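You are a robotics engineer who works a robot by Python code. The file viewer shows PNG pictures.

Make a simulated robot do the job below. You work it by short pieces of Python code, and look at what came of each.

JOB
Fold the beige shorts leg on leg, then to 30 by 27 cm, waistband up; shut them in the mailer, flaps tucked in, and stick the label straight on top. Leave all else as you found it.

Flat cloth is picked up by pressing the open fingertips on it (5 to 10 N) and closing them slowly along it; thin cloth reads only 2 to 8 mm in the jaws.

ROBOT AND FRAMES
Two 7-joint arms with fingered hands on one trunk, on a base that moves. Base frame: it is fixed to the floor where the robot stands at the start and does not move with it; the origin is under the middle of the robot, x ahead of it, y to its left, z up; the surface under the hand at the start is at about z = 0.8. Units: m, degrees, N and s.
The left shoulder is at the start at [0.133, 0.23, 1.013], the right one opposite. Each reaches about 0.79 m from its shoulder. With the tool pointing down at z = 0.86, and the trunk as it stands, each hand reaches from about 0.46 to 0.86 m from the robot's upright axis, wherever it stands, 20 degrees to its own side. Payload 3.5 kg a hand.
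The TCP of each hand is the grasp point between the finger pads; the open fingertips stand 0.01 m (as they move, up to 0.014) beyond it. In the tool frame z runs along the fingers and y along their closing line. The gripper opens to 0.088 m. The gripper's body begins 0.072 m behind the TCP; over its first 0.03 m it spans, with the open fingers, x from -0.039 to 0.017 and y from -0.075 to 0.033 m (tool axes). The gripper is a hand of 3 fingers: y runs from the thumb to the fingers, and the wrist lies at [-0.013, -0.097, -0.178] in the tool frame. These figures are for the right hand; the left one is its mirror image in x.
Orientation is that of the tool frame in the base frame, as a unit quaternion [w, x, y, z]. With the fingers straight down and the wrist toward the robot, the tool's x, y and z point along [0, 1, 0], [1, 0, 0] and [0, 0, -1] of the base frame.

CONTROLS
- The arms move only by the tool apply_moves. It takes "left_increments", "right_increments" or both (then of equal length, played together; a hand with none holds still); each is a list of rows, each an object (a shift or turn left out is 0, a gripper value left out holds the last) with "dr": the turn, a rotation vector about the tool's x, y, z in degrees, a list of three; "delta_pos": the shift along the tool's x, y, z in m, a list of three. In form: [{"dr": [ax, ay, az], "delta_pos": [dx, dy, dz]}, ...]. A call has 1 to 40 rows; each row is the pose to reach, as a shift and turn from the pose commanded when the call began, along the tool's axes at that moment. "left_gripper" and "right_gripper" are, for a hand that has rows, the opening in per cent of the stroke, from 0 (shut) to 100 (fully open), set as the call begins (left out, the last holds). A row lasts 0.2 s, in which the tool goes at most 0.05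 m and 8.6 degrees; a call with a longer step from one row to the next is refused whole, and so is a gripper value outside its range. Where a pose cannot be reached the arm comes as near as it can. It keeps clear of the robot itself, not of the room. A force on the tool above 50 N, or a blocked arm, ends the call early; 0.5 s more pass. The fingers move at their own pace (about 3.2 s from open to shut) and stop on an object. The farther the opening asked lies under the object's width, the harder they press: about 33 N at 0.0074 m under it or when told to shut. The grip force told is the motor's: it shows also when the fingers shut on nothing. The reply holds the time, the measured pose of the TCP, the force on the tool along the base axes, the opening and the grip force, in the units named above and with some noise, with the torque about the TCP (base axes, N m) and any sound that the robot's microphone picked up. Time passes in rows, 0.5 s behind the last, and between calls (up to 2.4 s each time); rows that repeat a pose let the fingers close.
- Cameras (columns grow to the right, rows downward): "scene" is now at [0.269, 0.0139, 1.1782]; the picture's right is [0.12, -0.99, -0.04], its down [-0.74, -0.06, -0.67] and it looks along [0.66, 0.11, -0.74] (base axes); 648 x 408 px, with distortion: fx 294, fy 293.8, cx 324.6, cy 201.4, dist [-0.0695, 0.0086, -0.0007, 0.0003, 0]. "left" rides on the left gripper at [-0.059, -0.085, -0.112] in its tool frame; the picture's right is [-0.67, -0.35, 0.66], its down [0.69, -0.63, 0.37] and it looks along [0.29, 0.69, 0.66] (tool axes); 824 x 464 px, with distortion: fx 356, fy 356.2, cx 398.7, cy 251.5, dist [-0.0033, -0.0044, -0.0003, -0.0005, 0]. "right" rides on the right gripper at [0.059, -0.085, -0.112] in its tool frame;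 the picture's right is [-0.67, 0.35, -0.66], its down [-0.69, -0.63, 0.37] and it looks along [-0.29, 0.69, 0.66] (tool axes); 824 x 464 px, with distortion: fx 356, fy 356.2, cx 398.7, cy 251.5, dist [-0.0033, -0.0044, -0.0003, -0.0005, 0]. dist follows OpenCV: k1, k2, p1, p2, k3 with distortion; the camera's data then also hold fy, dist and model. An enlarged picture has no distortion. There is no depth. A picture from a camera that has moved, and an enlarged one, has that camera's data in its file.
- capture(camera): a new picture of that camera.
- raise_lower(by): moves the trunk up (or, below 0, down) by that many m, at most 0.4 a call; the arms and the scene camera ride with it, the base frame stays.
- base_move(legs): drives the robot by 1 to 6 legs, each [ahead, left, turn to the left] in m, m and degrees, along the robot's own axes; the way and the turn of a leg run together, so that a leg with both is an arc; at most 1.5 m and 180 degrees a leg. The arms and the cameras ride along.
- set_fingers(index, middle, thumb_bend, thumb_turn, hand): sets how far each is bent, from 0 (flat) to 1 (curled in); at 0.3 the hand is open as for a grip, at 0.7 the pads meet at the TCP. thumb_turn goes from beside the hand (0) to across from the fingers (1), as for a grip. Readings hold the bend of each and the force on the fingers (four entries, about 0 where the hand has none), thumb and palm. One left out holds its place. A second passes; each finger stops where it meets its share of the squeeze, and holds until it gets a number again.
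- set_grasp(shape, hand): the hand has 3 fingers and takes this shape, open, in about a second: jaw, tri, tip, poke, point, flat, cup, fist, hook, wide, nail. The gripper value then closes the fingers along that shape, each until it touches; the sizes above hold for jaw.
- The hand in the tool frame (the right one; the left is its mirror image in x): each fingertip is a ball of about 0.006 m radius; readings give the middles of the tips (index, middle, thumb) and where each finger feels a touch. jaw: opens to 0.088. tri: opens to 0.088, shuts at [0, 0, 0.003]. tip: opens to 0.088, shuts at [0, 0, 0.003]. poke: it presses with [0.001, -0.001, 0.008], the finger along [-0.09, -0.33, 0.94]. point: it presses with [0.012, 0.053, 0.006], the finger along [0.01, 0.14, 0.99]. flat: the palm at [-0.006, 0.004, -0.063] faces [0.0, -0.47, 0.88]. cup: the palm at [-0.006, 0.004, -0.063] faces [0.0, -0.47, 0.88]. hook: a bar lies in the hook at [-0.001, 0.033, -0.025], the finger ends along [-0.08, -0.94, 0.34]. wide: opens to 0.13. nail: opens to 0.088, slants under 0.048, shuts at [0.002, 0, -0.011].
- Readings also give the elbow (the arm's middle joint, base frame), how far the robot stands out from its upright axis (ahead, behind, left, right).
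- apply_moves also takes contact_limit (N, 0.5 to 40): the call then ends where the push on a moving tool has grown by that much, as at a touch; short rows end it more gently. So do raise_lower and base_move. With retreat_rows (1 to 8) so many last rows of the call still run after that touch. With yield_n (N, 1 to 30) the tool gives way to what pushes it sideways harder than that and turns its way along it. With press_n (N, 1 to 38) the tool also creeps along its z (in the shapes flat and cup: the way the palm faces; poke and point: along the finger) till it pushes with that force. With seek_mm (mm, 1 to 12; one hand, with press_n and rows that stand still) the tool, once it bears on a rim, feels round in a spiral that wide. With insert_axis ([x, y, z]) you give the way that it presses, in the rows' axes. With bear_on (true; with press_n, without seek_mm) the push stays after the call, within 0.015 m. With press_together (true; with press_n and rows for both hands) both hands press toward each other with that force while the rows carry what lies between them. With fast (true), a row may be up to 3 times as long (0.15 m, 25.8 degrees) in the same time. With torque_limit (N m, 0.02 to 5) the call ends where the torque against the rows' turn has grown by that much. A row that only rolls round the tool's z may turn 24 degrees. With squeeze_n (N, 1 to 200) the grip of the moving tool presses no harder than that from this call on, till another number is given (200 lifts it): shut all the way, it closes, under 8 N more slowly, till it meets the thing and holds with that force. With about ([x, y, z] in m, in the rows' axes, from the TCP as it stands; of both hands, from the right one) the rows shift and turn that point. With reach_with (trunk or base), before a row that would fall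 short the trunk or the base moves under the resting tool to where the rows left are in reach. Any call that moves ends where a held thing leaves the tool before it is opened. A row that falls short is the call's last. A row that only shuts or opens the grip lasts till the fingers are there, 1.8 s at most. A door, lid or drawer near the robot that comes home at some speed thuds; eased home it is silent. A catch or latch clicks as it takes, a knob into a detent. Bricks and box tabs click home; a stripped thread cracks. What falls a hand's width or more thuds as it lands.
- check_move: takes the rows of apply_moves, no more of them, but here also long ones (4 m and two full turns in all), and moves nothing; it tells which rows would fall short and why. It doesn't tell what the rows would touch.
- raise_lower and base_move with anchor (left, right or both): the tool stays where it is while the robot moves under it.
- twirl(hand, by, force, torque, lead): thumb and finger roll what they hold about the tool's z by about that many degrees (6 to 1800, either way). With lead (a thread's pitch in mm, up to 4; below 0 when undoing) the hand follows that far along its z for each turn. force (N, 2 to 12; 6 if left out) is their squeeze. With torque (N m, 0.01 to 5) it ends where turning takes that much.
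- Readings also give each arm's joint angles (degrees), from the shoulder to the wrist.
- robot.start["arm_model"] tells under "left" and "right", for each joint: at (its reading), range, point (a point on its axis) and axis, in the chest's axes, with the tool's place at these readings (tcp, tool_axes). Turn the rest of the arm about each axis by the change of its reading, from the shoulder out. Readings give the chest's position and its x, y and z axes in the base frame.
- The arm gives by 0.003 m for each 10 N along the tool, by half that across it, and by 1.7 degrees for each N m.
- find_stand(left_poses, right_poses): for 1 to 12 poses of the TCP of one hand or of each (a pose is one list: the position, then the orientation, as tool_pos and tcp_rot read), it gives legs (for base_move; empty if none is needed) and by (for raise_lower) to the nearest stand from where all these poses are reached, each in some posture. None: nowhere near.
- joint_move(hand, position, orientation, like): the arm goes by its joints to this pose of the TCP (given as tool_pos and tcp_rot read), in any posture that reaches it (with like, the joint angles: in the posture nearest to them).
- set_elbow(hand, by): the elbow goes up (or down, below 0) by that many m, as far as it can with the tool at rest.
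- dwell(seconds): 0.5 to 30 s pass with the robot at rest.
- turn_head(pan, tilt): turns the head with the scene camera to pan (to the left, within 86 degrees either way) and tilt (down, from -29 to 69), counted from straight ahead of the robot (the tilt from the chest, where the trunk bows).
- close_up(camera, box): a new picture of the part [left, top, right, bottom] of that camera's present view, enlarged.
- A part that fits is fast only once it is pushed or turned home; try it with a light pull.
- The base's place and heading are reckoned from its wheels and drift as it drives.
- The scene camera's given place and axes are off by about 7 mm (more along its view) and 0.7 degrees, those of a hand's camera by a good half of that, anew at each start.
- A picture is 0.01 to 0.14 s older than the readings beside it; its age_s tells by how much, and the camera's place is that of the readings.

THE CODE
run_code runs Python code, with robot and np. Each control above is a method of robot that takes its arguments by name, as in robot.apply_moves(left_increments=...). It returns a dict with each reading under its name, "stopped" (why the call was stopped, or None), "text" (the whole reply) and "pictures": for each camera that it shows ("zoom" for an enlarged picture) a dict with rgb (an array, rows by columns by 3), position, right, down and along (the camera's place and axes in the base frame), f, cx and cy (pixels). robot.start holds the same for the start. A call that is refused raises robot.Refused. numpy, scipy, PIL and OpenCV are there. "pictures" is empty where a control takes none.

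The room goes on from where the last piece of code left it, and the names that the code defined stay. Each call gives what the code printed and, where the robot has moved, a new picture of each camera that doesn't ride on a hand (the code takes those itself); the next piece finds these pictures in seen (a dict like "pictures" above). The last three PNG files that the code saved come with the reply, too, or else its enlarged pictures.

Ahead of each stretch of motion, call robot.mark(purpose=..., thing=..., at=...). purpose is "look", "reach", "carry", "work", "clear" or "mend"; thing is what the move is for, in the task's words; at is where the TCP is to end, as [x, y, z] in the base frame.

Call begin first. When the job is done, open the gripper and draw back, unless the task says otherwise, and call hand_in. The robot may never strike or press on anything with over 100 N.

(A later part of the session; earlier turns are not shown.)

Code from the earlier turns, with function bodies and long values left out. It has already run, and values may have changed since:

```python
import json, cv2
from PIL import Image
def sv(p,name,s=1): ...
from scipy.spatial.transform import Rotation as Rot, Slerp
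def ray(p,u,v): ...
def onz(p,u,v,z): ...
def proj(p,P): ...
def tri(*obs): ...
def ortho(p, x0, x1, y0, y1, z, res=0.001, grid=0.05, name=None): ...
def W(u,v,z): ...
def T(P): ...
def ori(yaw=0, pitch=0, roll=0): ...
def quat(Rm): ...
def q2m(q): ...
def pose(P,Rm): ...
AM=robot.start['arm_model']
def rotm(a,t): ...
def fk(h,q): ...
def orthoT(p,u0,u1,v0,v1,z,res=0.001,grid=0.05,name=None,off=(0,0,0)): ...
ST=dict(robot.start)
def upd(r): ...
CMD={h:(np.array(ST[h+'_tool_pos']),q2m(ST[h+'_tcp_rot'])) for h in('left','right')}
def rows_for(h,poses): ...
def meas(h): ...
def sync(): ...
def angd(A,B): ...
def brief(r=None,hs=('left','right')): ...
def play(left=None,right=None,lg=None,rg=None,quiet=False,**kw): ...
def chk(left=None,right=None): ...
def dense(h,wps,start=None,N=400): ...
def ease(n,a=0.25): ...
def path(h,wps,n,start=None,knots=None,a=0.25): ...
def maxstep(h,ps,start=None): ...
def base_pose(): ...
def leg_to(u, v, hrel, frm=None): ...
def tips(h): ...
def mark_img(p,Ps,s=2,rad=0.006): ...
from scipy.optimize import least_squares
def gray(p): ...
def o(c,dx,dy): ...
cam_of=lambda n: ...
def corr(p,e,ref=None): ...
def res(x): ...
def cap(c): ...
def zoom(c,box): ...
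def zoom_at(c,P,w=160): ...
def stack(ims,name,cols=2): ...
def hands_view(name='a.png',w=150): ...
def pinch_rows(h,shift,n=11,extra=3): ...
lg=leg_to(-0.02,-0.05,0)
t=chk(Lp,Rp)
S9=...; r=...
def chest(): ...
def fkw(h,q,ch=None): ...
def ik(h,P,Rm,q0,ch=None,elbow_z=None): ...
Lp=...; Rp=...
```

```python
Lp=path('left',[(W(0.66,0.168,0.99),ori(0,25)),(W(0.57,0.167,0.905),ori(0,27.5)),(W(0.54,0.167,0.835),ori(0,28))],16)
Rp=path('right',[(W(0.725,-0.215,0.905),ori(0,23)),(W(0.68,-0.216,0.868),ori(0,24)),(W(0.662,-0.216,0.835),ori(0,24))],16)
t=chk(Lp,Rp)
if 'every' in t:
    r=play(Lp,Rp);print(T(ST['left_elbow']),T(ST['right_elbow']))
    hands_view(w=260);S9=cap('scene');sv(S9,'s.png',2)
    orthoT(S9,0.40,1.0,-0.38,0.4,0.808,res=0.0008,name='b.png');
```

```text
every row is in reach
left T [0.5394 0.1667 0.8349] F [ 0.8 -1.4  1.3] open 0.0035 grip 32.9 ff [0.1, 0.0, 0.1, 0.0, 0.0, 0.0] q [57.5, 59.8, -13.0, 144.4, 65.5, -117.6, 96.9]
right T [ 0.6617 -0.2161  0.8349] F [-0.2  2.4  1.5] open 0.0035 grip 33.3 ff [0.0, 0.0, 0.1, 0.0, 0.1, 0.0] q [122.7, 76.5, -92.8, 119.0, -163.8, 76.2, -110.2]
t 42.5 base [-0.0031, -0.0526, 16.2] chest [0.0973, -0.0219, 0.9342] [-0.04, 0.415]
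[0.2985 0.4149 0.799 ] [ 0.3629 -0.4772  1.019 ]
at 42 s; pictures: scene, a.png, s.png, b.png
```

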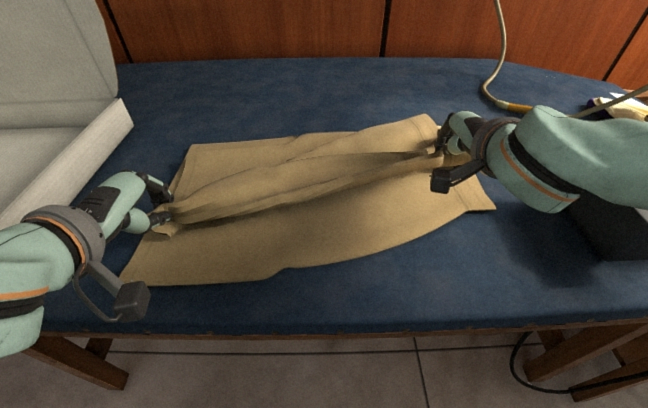

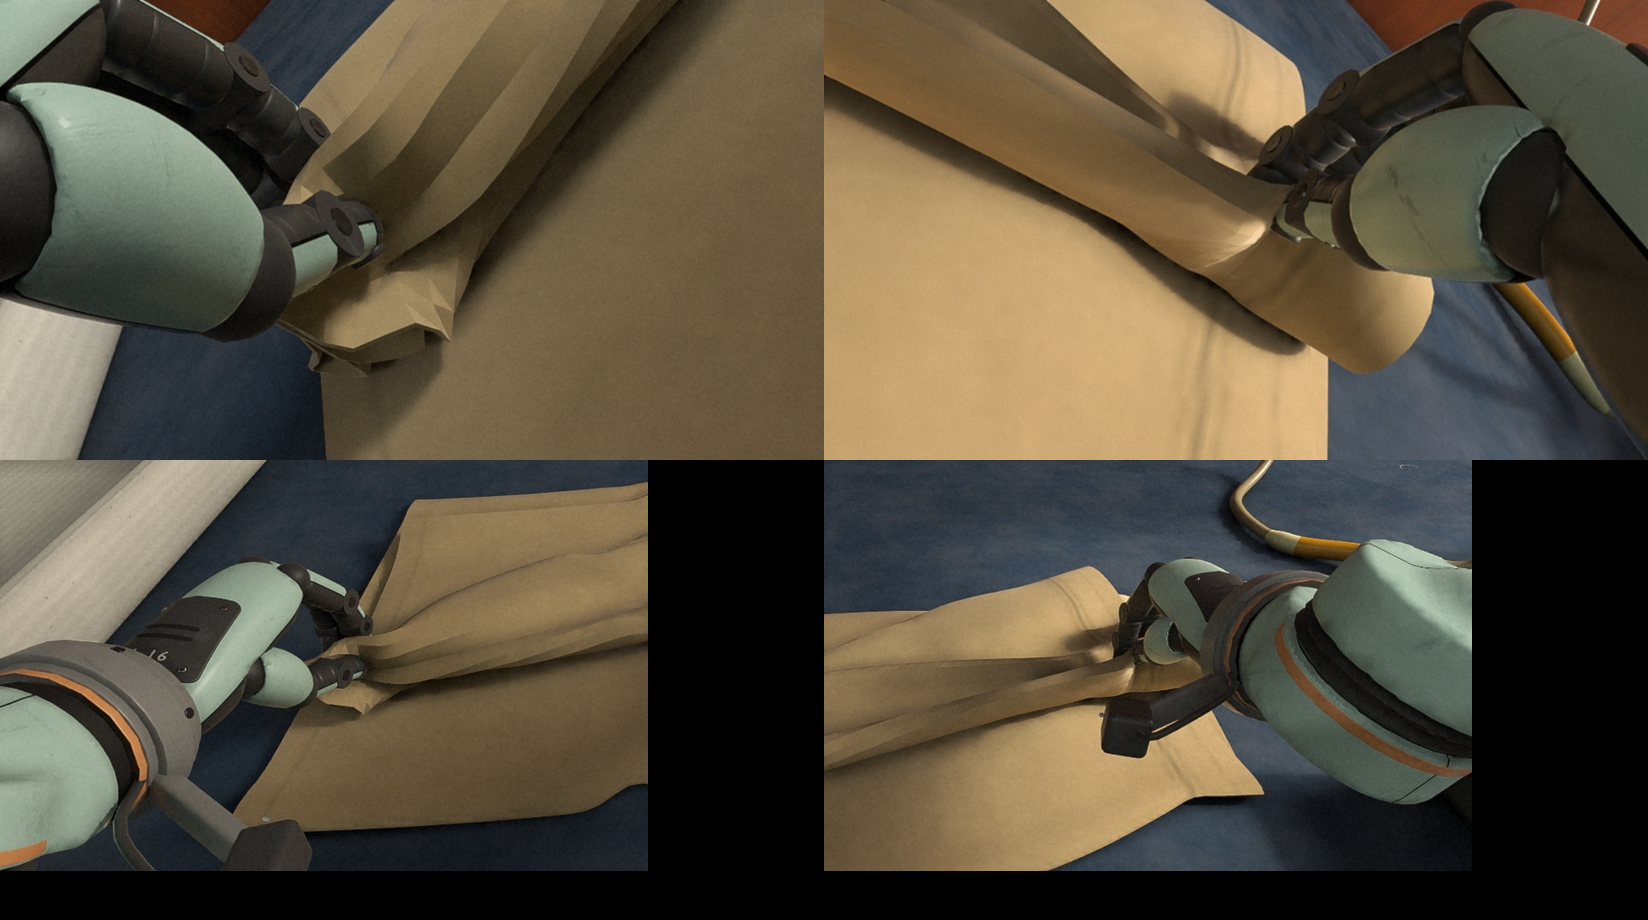

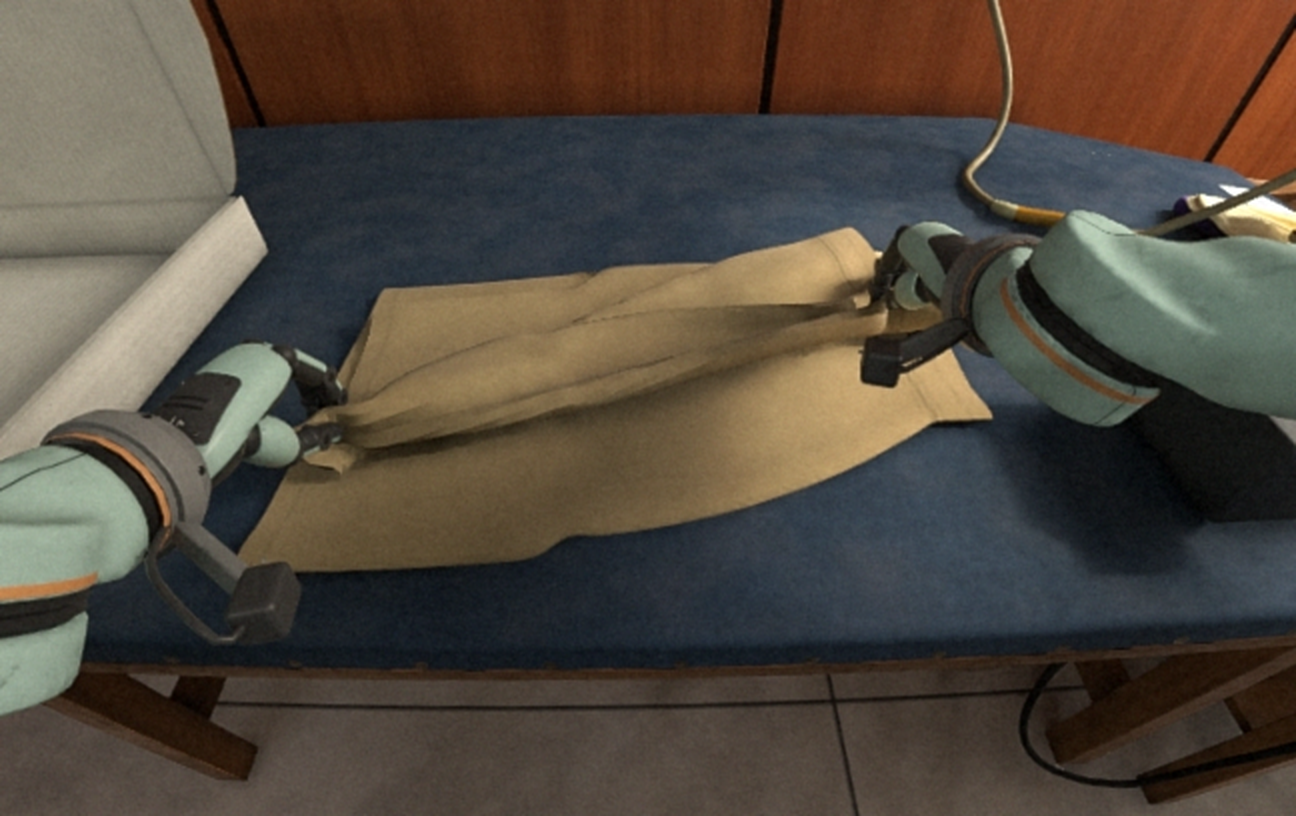

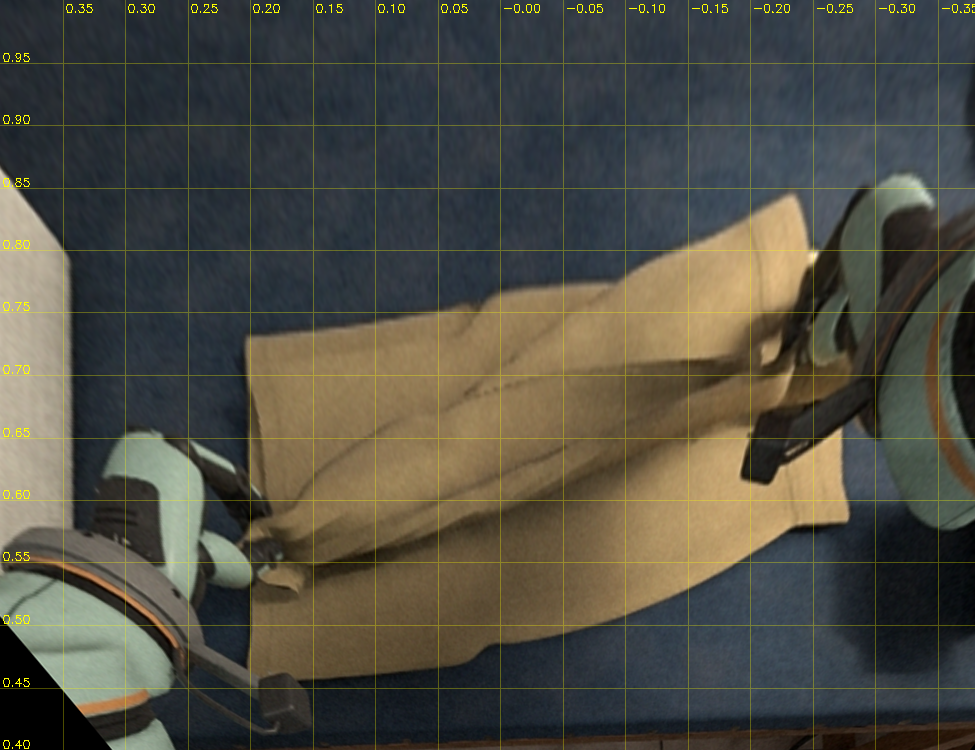

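```python
robot.mark(purpose='clear',thing='beige shorts',at=[float(x) for x in W(0.53,0.167,0.90)])
Lp=[CMD['left']]*4+path('left',[(W(0.53,0.167,0.85),ori(0,20)),(W(0.525,0.167,0.90),ori(0,3))],7)
Rp=[CMD['right']]*4+path('right',[(W(0.645,-0.216,0.85),ori(0,17)),(W(0.63,-0.216,0.90),ori(0,3))],7)
t=chk(Lp,Rp)
if 'every' in t:
    r=play(Lp,Rp,lg=60,rg=60);print(T(ST['left_elbow']),T(ST['right_elbow']))
    stack([cap('left'),cap('right')],'a.png');S9=cap('scene');sv(zoom('scene',[90,70,520,320]),'s.png',2)
    orthoT(S9,0.40,1.0,-0.38,0.4,0.808,res=0.0008,name='b.png');
```

```text
every row is in reach
left T [0.5242 0.1671 0.8998] F [0.7 2.9 0.6] open 0.0519 grip 0.0 ff [0.0, 0.0, 0.0, 0.1, 0.0, 0.1] q [88.6, 72.1, -23.2, 127.8, 119.1, -133.2, 112.4]
right T [ 0.6294 -0.2159  0.8997] F [-1.1  0.7 -0.4] open 0.0551 grip 0.0 ff [0.0, 0.0, 0.0, 0.0, 0.0, 0.0] q [136.2, 75.9, -90.5, 107.5, -126.2, 84.9, -138.1]
t 45.8 base [-0.0031, -0.0526, 16.2] chest [0.0977, -0.0217, 0.9338] [-0.04, 0.415]
[0.3403 0.4161 0.929 ] [ 0.3529 -0.4642  1.064 ]
at 46 s; pictures: scene, a.png, s.png, b.png
```

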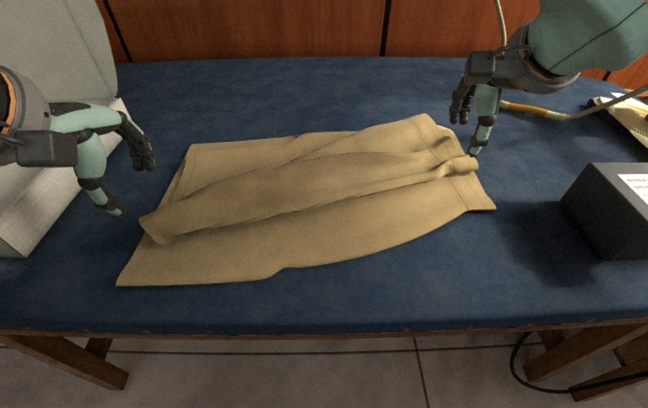

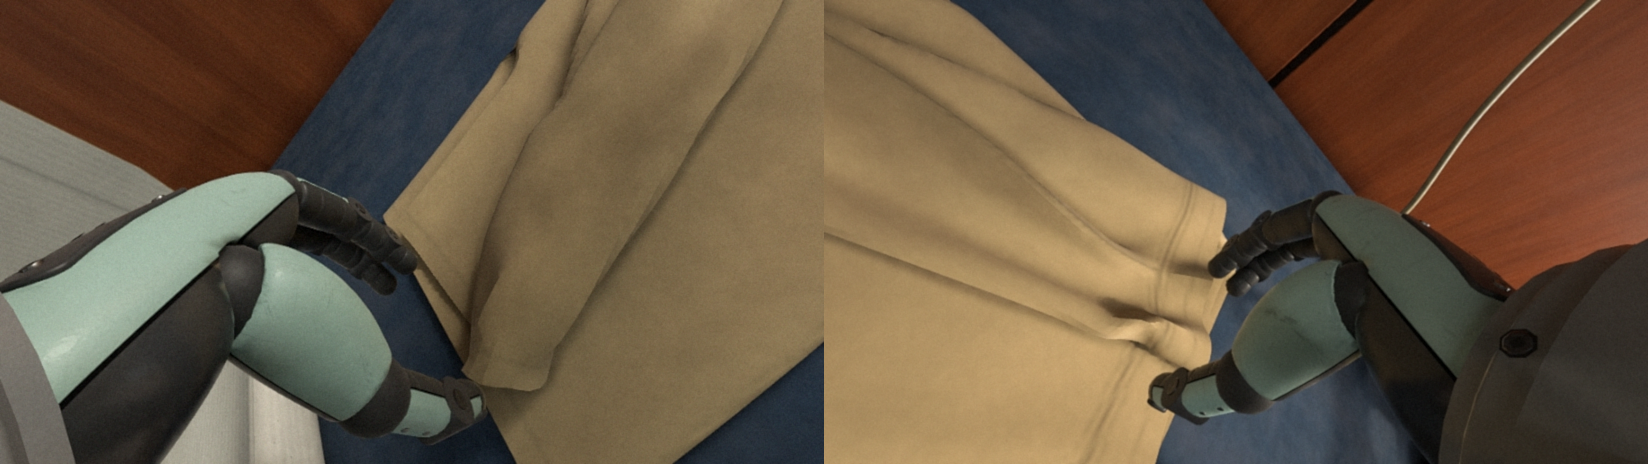

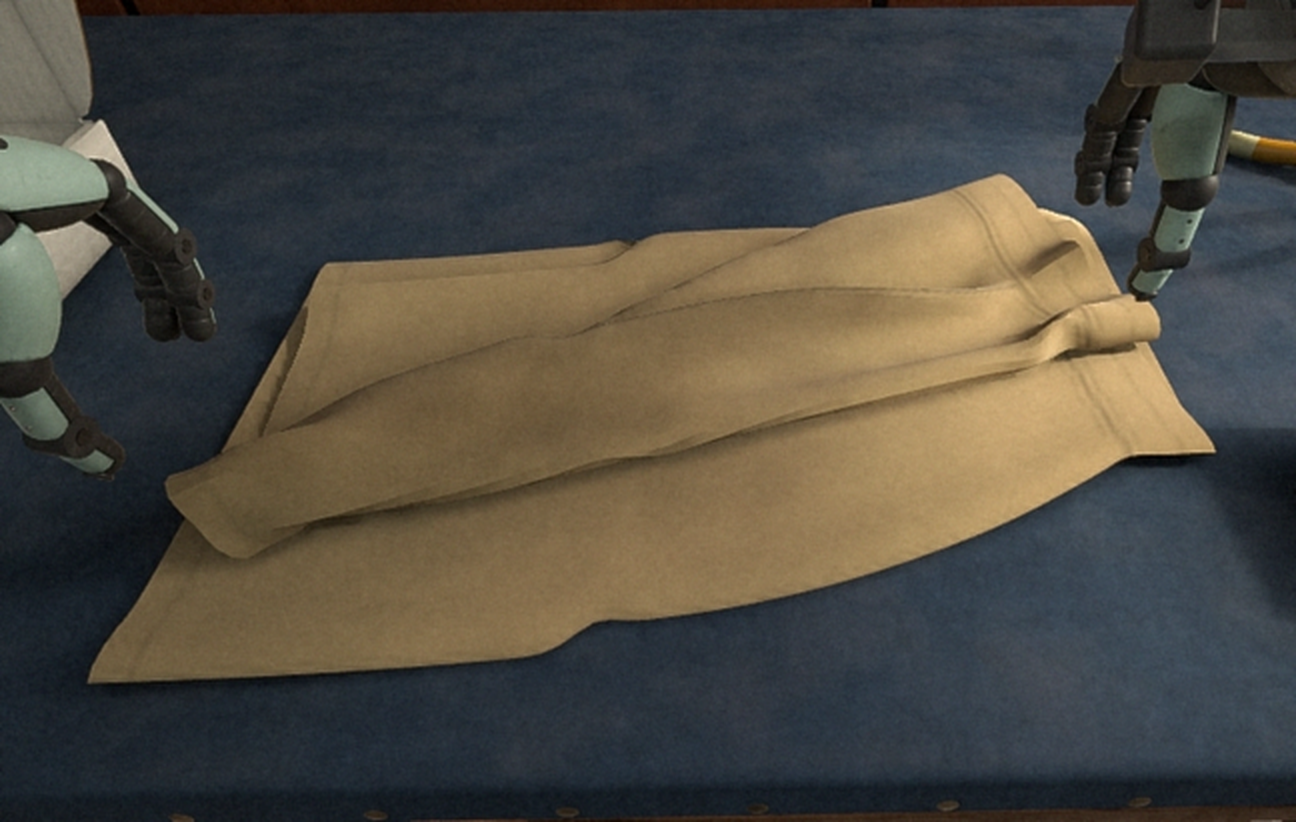

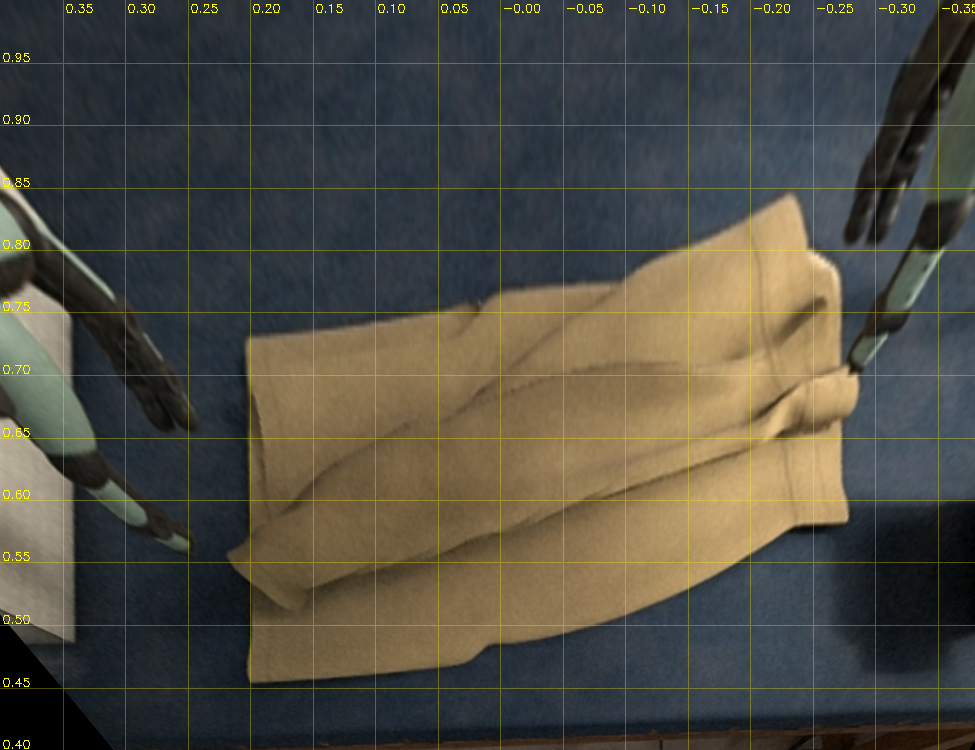

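```python
L3=cap('left');R3=cap('right');Zs=zoom('scene',[90,70,520,320])
def enh(im,sig=25):
    g=cv2.cvtColor(im,cv2.COLOR_RGB2GRAY).astype(np.float32)+5
    g=cv2.GaussianBlur(g,(0,0),0.8)
    return np.clip(128+400*(g/cv2.GaussianBlur(g,(0,0),sig)-1),0,255).astype(np.uint8)
def ana(pa,pb,box,z,res=0.0006,grid=0.02):
    a=enh(orthoT(pa,*box,z,res=res,grid=0),12);b=enh(orthoT(pb,*box,z,res=res,grid=0),12)
    im=np.ascontiguousarray(np.dstack([a,b,b]));u0,u1,v0,v1=box
    for x in np.arange(np.ceil(u0/grid)*grid,u1,grid):
        r=int(round((u1-x)/res));cv2.putText(im,'%.2f'%x,(2,r+4),0,0.35,(255,255,0),1)
        for y in np.arange(np.ceil(v0/grid)*grid,v1,grid):
            c=int(round((v1-y)/res));cv2.circle(im,(c,r),1,(255,255,0),-1)
    for y in np.arange(np.ceil(v0/grid/2)*grid*2,v1,grid*2):
        c=int(round((v1-y)/res));cv2.putText(im,'%.2f'%y,(c-12,12),0,0.35,(255,255,0),1)
    cv2.putText(im,'z=%.3f'%z,(50,30),0,0.5,(0,255,0),1)
    return im
stack([ana(Zs,L3,(0.44,0.80,-0.06,0.24),z) for z in (0.81,0.82,0.83)]+[ana(Zs,R3,(0.52,0.88,-0.32,-0.02),z) for z in (0.81,0.82,0.83)],'a.png',3)
zz=zoom('right',[200,170,440,400]);zz2=zoom('scene',[380,100,510,220])
stack([np.array(Image.fromarray(z['rgb']).resize((1100,int(1100*z['rgb'].shape[0]/z['rgb'].shape[1])),Image.LANCZOS)) for z in (zz,zz2)],'b.png',1)
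```

```text
at 46 s; pictures: a.png, b.png
```

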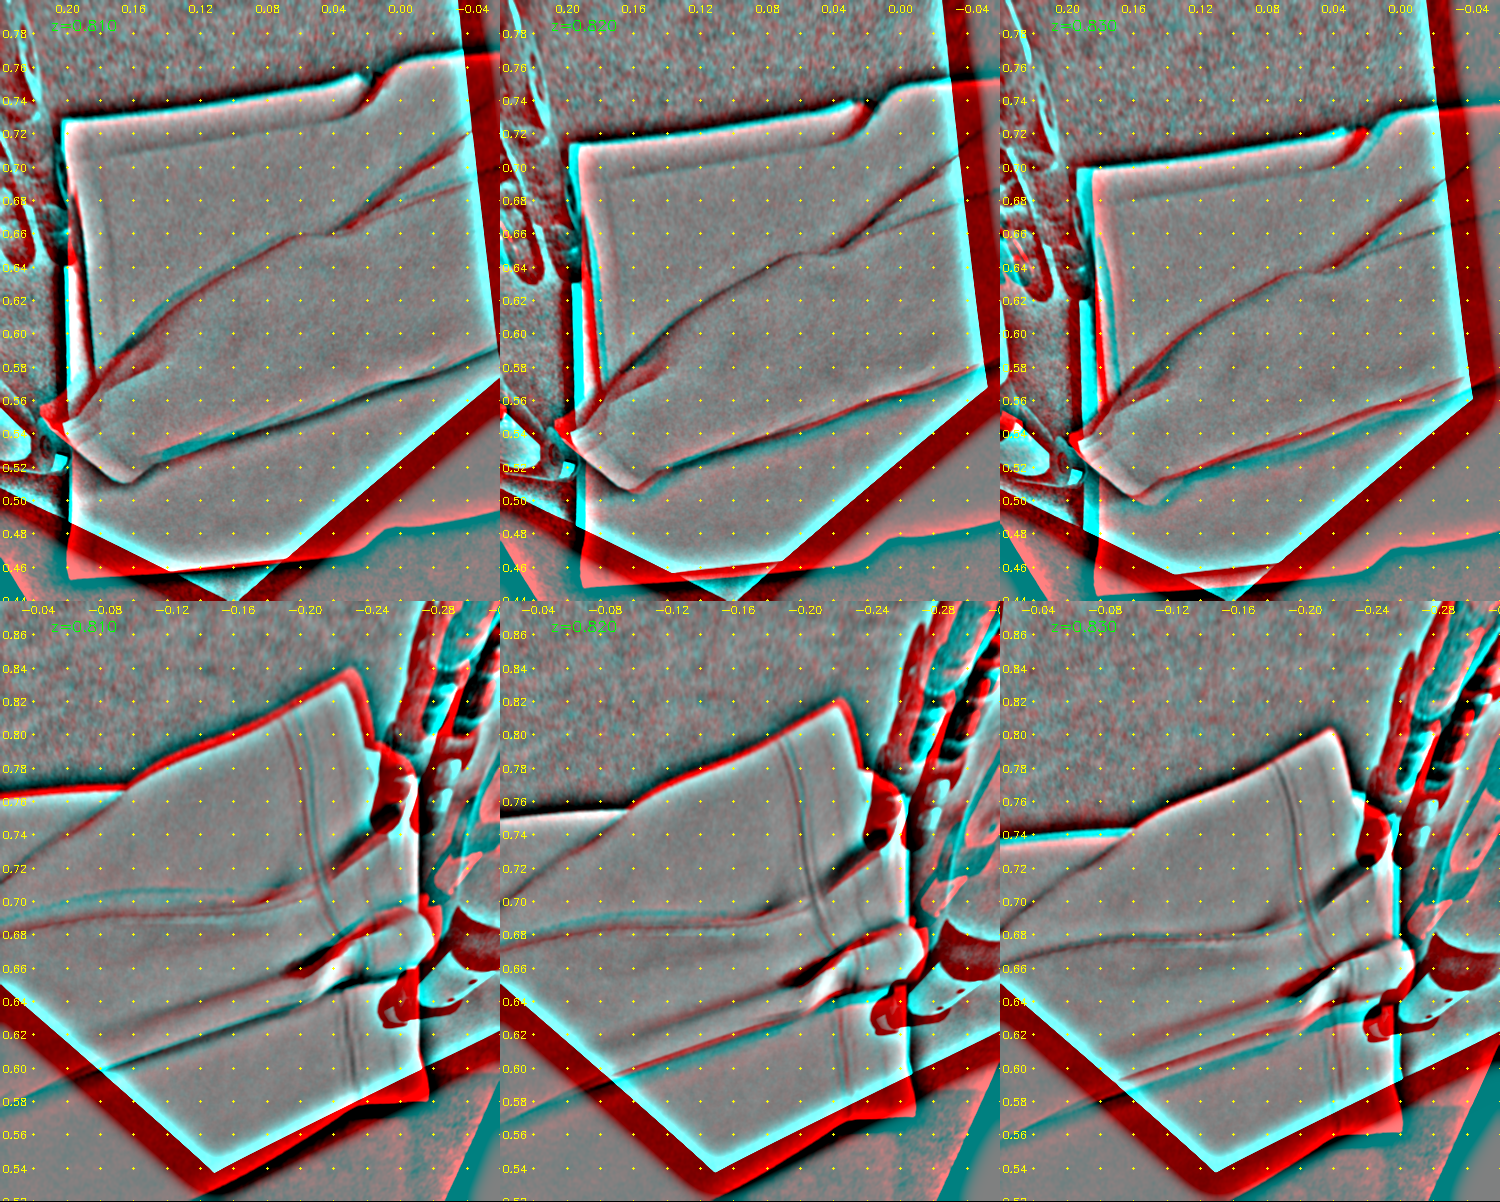

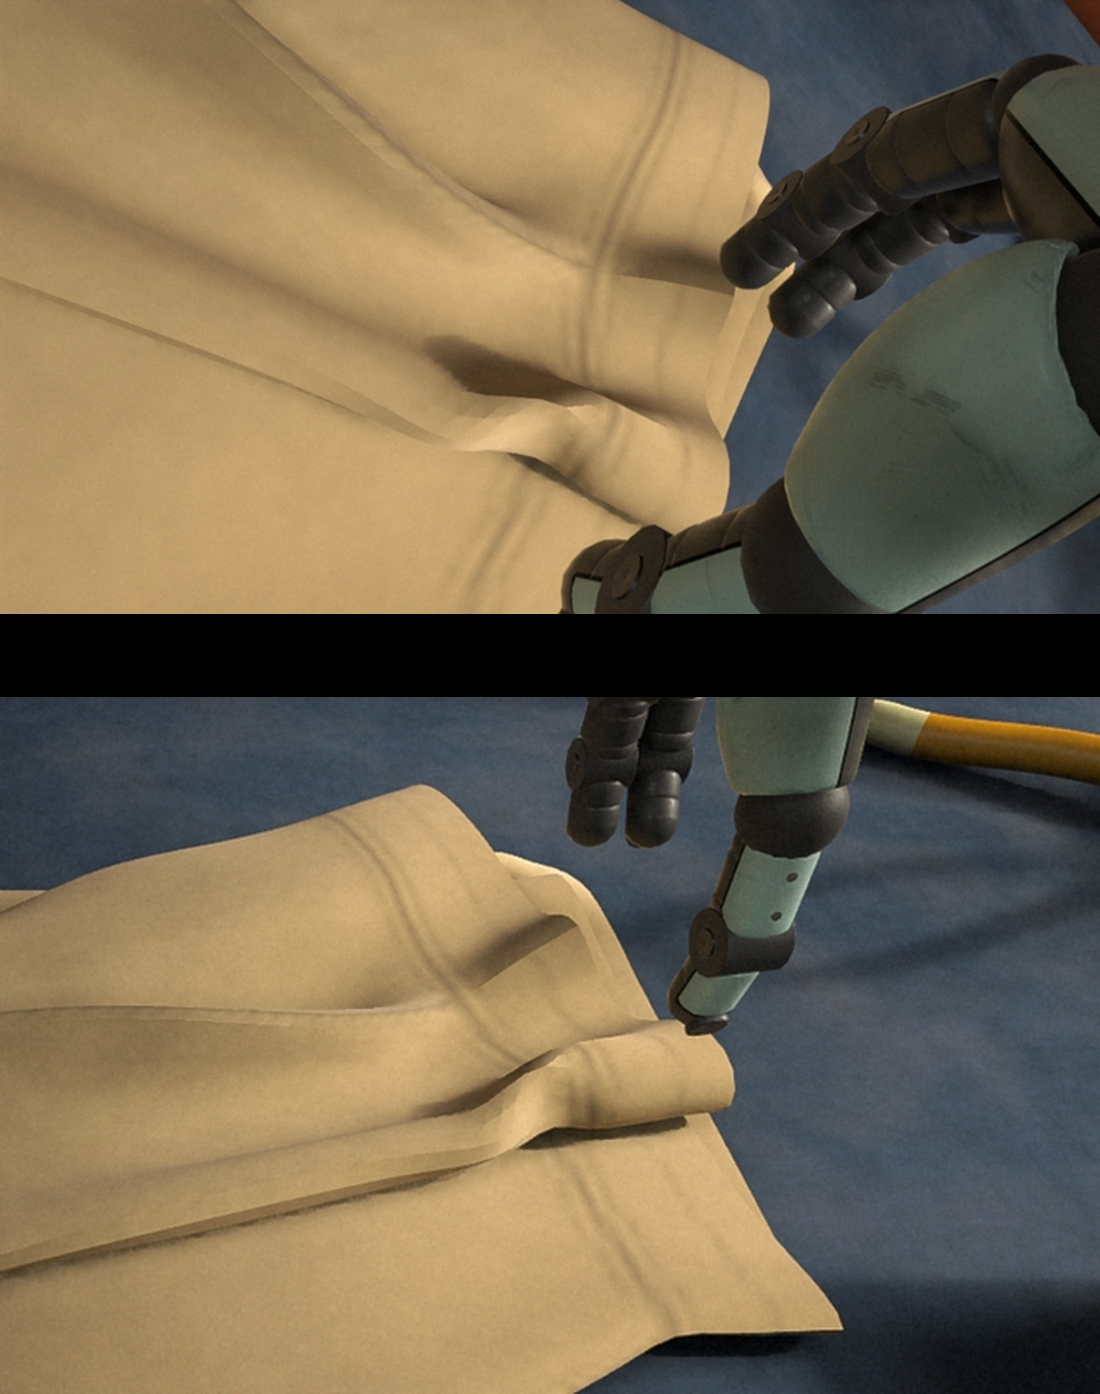

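```python
def simpath(h,ps,q0=None,ch=None,sub=3):
    q=np.array(q0 if q0 is not None else ST[h+'_joint angles'],float);lo,hi=np.array(AM[h]['range']).T
    out=[];p0,R0_,_,_=fkw(h,q,ch)
    for P,Rm in ps:
        for k in range(8):
            p,R_,pts,axs=fkw(h,q,ch)
            e=np.concatenate([P-p,Rot.from_matrix(Rm@R_.T).as_rotvec()*0.2])
            J=np.array([np.concatenate([np.cross(a,p-c),a*0.2]) for a,c in zip(axs,pts)]).T
            w=np.ones(7)
            for _ in range(3):
                Jw=J*w;dq=w*(Jw.T@np.linalg.solve(Jw@Jw.T+1e-5*np.eye(6),e))
                bad=((q+np.degrees(dq)*0.5>hi)|(q+np.degrees(dq)*0.5<lo))&(w>0)
                if not bad.any(): break
                w[bad]=0
            q=np.clip(q+np.degrees(dq)*(0.5 if k<5 else 1),lo,hi)
        p,R_,pts,axs=fkw(h,q,ch)
        out.append((q.copy(),T(pts[3]),T(pts[5]),np.linalg.norm(p-P)))
    return out
def showsim(h,ps,every=4,**k):
    o_=simpath(h,ps,**k)
    for i,x in enumerate(o_):
        if i%every==every-1 or i==len(o_)-1: print(h[0],i,x[0].round(0),'elbow',x[1].round(3),'wrist',x[2].round(3),'err %.3f'%x[3])
    return o_
robot.mark(purpose='mend',thing='beige shorts: folded-back seam',at=[float(x) for x in W(0.59,0.145,0.82)])
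r=upd(robot.raise_lower(by=0.07));sync();brief(r);print(T(ST['left_elbow']),T(ST['right_elbow']),ST['chest axes'])
Lp=path('left',[(W(0.60,0.155,0.88),ori(20,-25)),(W(0.60,0.15,0.845),ori(25,-35))],12)
Rp=path('right',[(W(0.68,-0.2,0.89),ori(20,0)),(W(0.688,-0.197,0.85),ori(25,0))],12)
Lq=path('left',[(W(0.585,0.14,0.825),ori(25,-35)),(W(0.53,0.13,0.88),ori(15,-10)),(W(0.47,0.123,0.83),ori(5,20))],20,start=Lp[-1])
Rq=path('right',[(W(0.688,-0.197,0.815),ori(25,0)),(W(0.64,-0.21,0.88),ori(25,10)),(W(0.585,-0.228,0.83),ori(25,22))],20,start=Rp[-1])
chk(Lp+Lq,Rp+Rq);showsim('left',Lp+Lq);showsim('right',Rp+Rq);
S10=cap('scene');L4=cap('left');R4=cap('right');Zs2=zoom('scene',[110,90,500,320]);sv(Zs2,'s.png',2)
stack([ana(Zs2,L3,(0.48,0.72,0.02,0.24),z,res=0.0005) for z in (0.815,0.822,0.83)]+[ana(Zs2,R3,(0.6,0.84,-0.3,-0.08),z,res=0.0005) for z in (0.82,0.827,0.835)],'a.png',3)
```

```text
left T [0.5261 0.1672 0.9677] F [-1.4  2.6  2.3] open 0.0519 grip 0.0 ff [0.0, 0.0, 0.0, 0.0, 0.1, 0.0] q [95.5, 79.0, -50.9, 122.3, 103.4, -103.0, 97.1]
right T [ 0.631  -0.2165  0.9668] F [-0.3 -0.7  2.5] open 0.0551 grip 0.0 ff [0.1, 0.1, 0.1, 0.0, 0.1, 0.0] q [120.4, 69.4, -85.9, 99.4, -128.3, 81.3, -139.9]
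t 47.1 base [-0.0031, -0.0526, 16.2] chest [0.0607, -0.0323, 1.0201] [-0.11, 0.345]
[0.2827 0.4253 1.076 ] [ 0.3376 -0.4518  1.136 ] [[0.9122, 0.265, -0.3124], [-0.279, 0.9603, -0.0002], [0.2999, 0.0874, 0.95]]
every row is in reach
l 3 [  97.   69.  -57.  105.  108. -107.   98.] elbow [0.325 0.391 1.062] wrist [0.496 0.17  1.126] err 0.000
l 7 [  99.   58.  -63.   83.  117. -112.  101.] elbow [0.361 0.346 1.046] wrist [0.578 0.163 1.087] err 0.000
l 11 [  97.   52.  -66.   71.  125. -114.  101.] elbow [0.374 0.325 1.026] wrist [0.615 0.171 1.046] err 0.000
l 15 [  94.   55.  -66.   82.  120. -110.  105.] elbow [0.365 0.341 1.019] wrist [0.583 0.155 1.029] err 0.000
l 19 [  97.   63.  -65.  105.  111. -109.  114.] elbow [0.344 0.371 1.045] wrist [0.503 0.133 1.067] err 0.000
l 23 [  95.   69.  -65.  124.   97. -109.  123.] elbow [0.325 0.392 1.049] wrist [0.424 0.122 1.059] err 0.000
l 27 [  88.   70.  -68.  140.   75. -112.  134.] elbow [0.314 0.405 1.025] wrist [0.35  0.121 1.005] err 0.000
l 31 [  52.   51.  -38.  144.   57. -130.  117.] elbow [0.27  0.385 0.858] wrist [0.318 0.122 0.964] err 0.000
r 3 [ 116.   65.  -85.   91. -123.   73. -149.] elbow [ 0.355 -0.441  1.115] wrist [ 0.555 -0.235  1.118] err 0.000
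r 7 [ 109.   61.  -83.   82. -115.   63. -164.] elbow [ 0.371 -0.429  1.083] wrist [ 0.591 -0.244  1.072] err 0.000
r 11 [ 103.   58.  -82.   78. -112.   57. -171.] elbow [ 0.379 -0.424  1.056] wrist [ 0.606 -0.249  1.028] err 0.000
r 15 [ 100.   57.  -83.   78. -113.   54. -169.] elbow [ 0.381 -0.423  1.041] wrist [ 0.606 -0.249  0.998] err 0.000
r 19 [ 100.   63.  -81.   87. -118.   52. -161.] elbow [ 0.365 -0.448  1.051] wrist [ 0.578 -0.259  1.013] err 0.000
r 23 [ 100.   73.  -79.  103. -126.   50. -150.] elbow [ 0.332 -0.486  1.067] wrist [ 0.526 -0.276  1.037] err 0.000
r 27 [  90.   80.  -75.  116. -146.   44. -132.] elbow [ 0.3   -0.518  1.048] wrist [ 0.474 -0.296  0.995] err 0.000
r 31 [  81.   81.  -72.  120. -161.   42. -121.] elbow [ 0.285 -0.531  1.028] wrist [ 0.449 -0.306  0.959] err 0.000
at 47 s; pictures: scene, s.png, a.png
```

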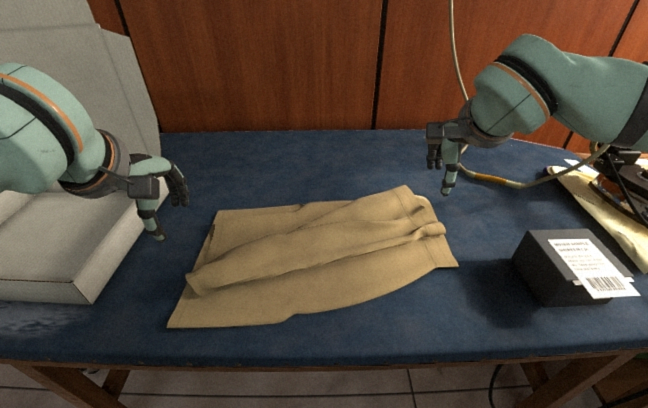

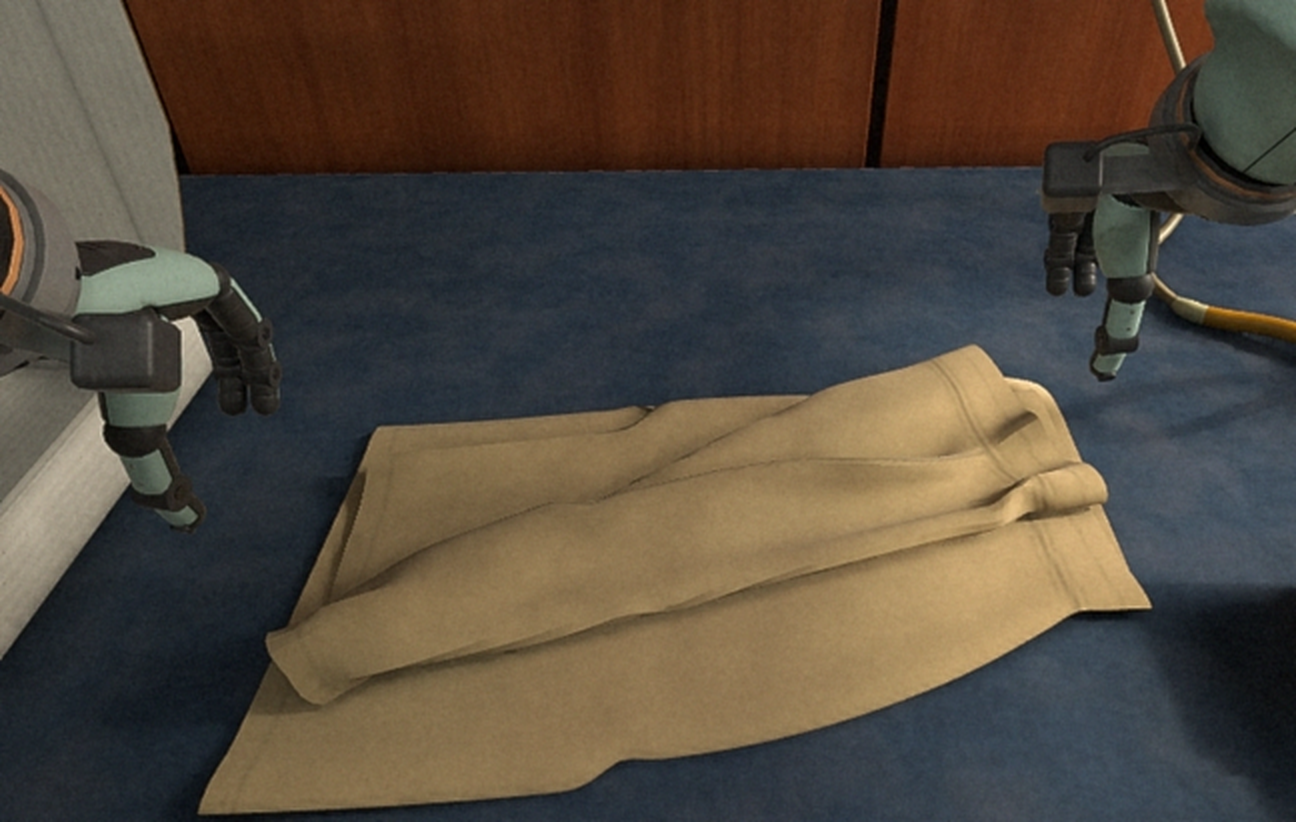

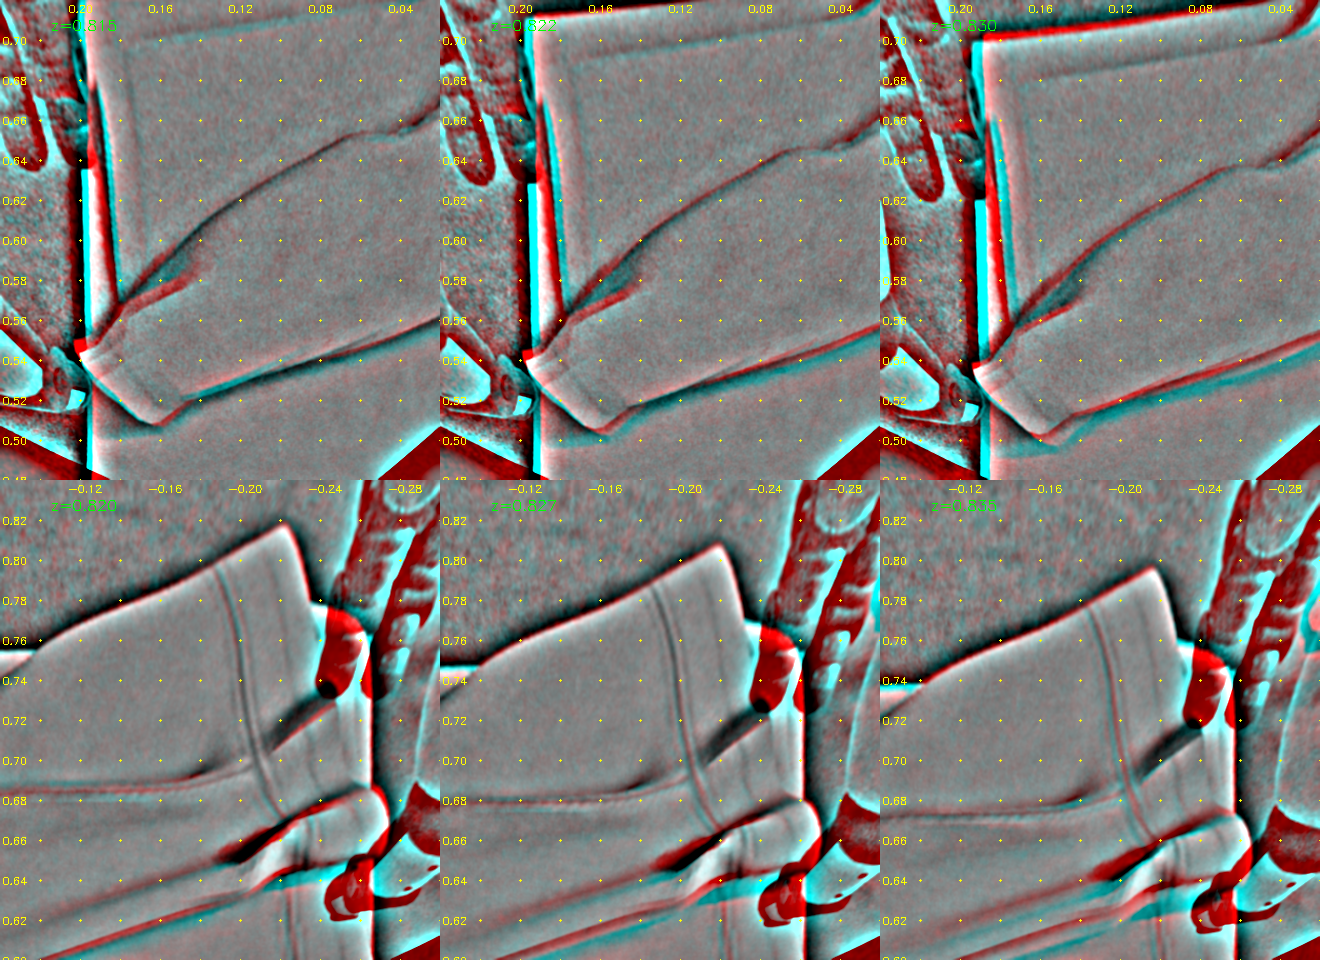

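```python
Lp=path('left',[(W(0.595,0.148,0.885),ori(25,-28)),(W(0.602,0.143,0.848),ori(32,-35))],12)
Rp=path('right',[(W(0.68,-0.2,0.89),ori(20,0)),(W(0.692,-0.198,0.85),ori(22,0))],12)
t=chk(Lp,Rp)
if 'every' in t:
    r=play(Lp,Rp,lg=40,rg=30);print(T(ST['left_elbow']),T(ST['right_elbow']))
    print([T(x) for x in tips('left')],[T(x) for x in tips('right')])
    hands_view(w=130);L5=cap('left');R5=cap('right')
    stack([ana(L5,L3,(0.50,0.68,0.06,0.22),z,res=0.0004) for z in (0.808,0.815,0.822)]+[ana(R5,Zs2,(0.62,0.8,-0.28,-0.12),z,res=0.0004) for z in (0.818,0.825,0.832)],'b.png',3)
```

```text
every row is in reach
left T [0.6015 0.1426 0.8499] F [-0.2  2.  -0.6] open 0.0357 grip 0.0 ff [0.1, 0.0, 0.1, 0.1, 0.0, 0.0] q [99.2, 53.5, -68.2, 73.3, 126.2, -113.4, 109.3]
right T [ 0.6912 -0.1974  0.8531] F [-0.8  0.8  1.7] open 0.027 grip 0.0 ff [0.0, 0.1, 0.0, 0.1, 0.0, 0.0] q [104.5, 58.6, -82.8, 79.7, -114.2, 58.3, -165.9]
t 50.3 base [-0.0031, -0.0526, 16.2] chest [0.0611, -0.0325, 1.0201] [-0.11, 0.345]
[0.3714 0.327  1.038 ] [ 0.3761 -0.4238  1.062 ]
[array([0.6198, 0.1482, 0.8342]), array([0.6112, 0.1595, 0.8343]), array([0.5838, 0.1318, 0.8616])] [array([ 0.7071, -0.185 ,  0.85  ]), array([ 0.7117, -0.199 ,  0.8501]), array([ 0.6723, -0.2049,  0.8515])]
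at 50 s; pictures: scene, a.png, b.png
```

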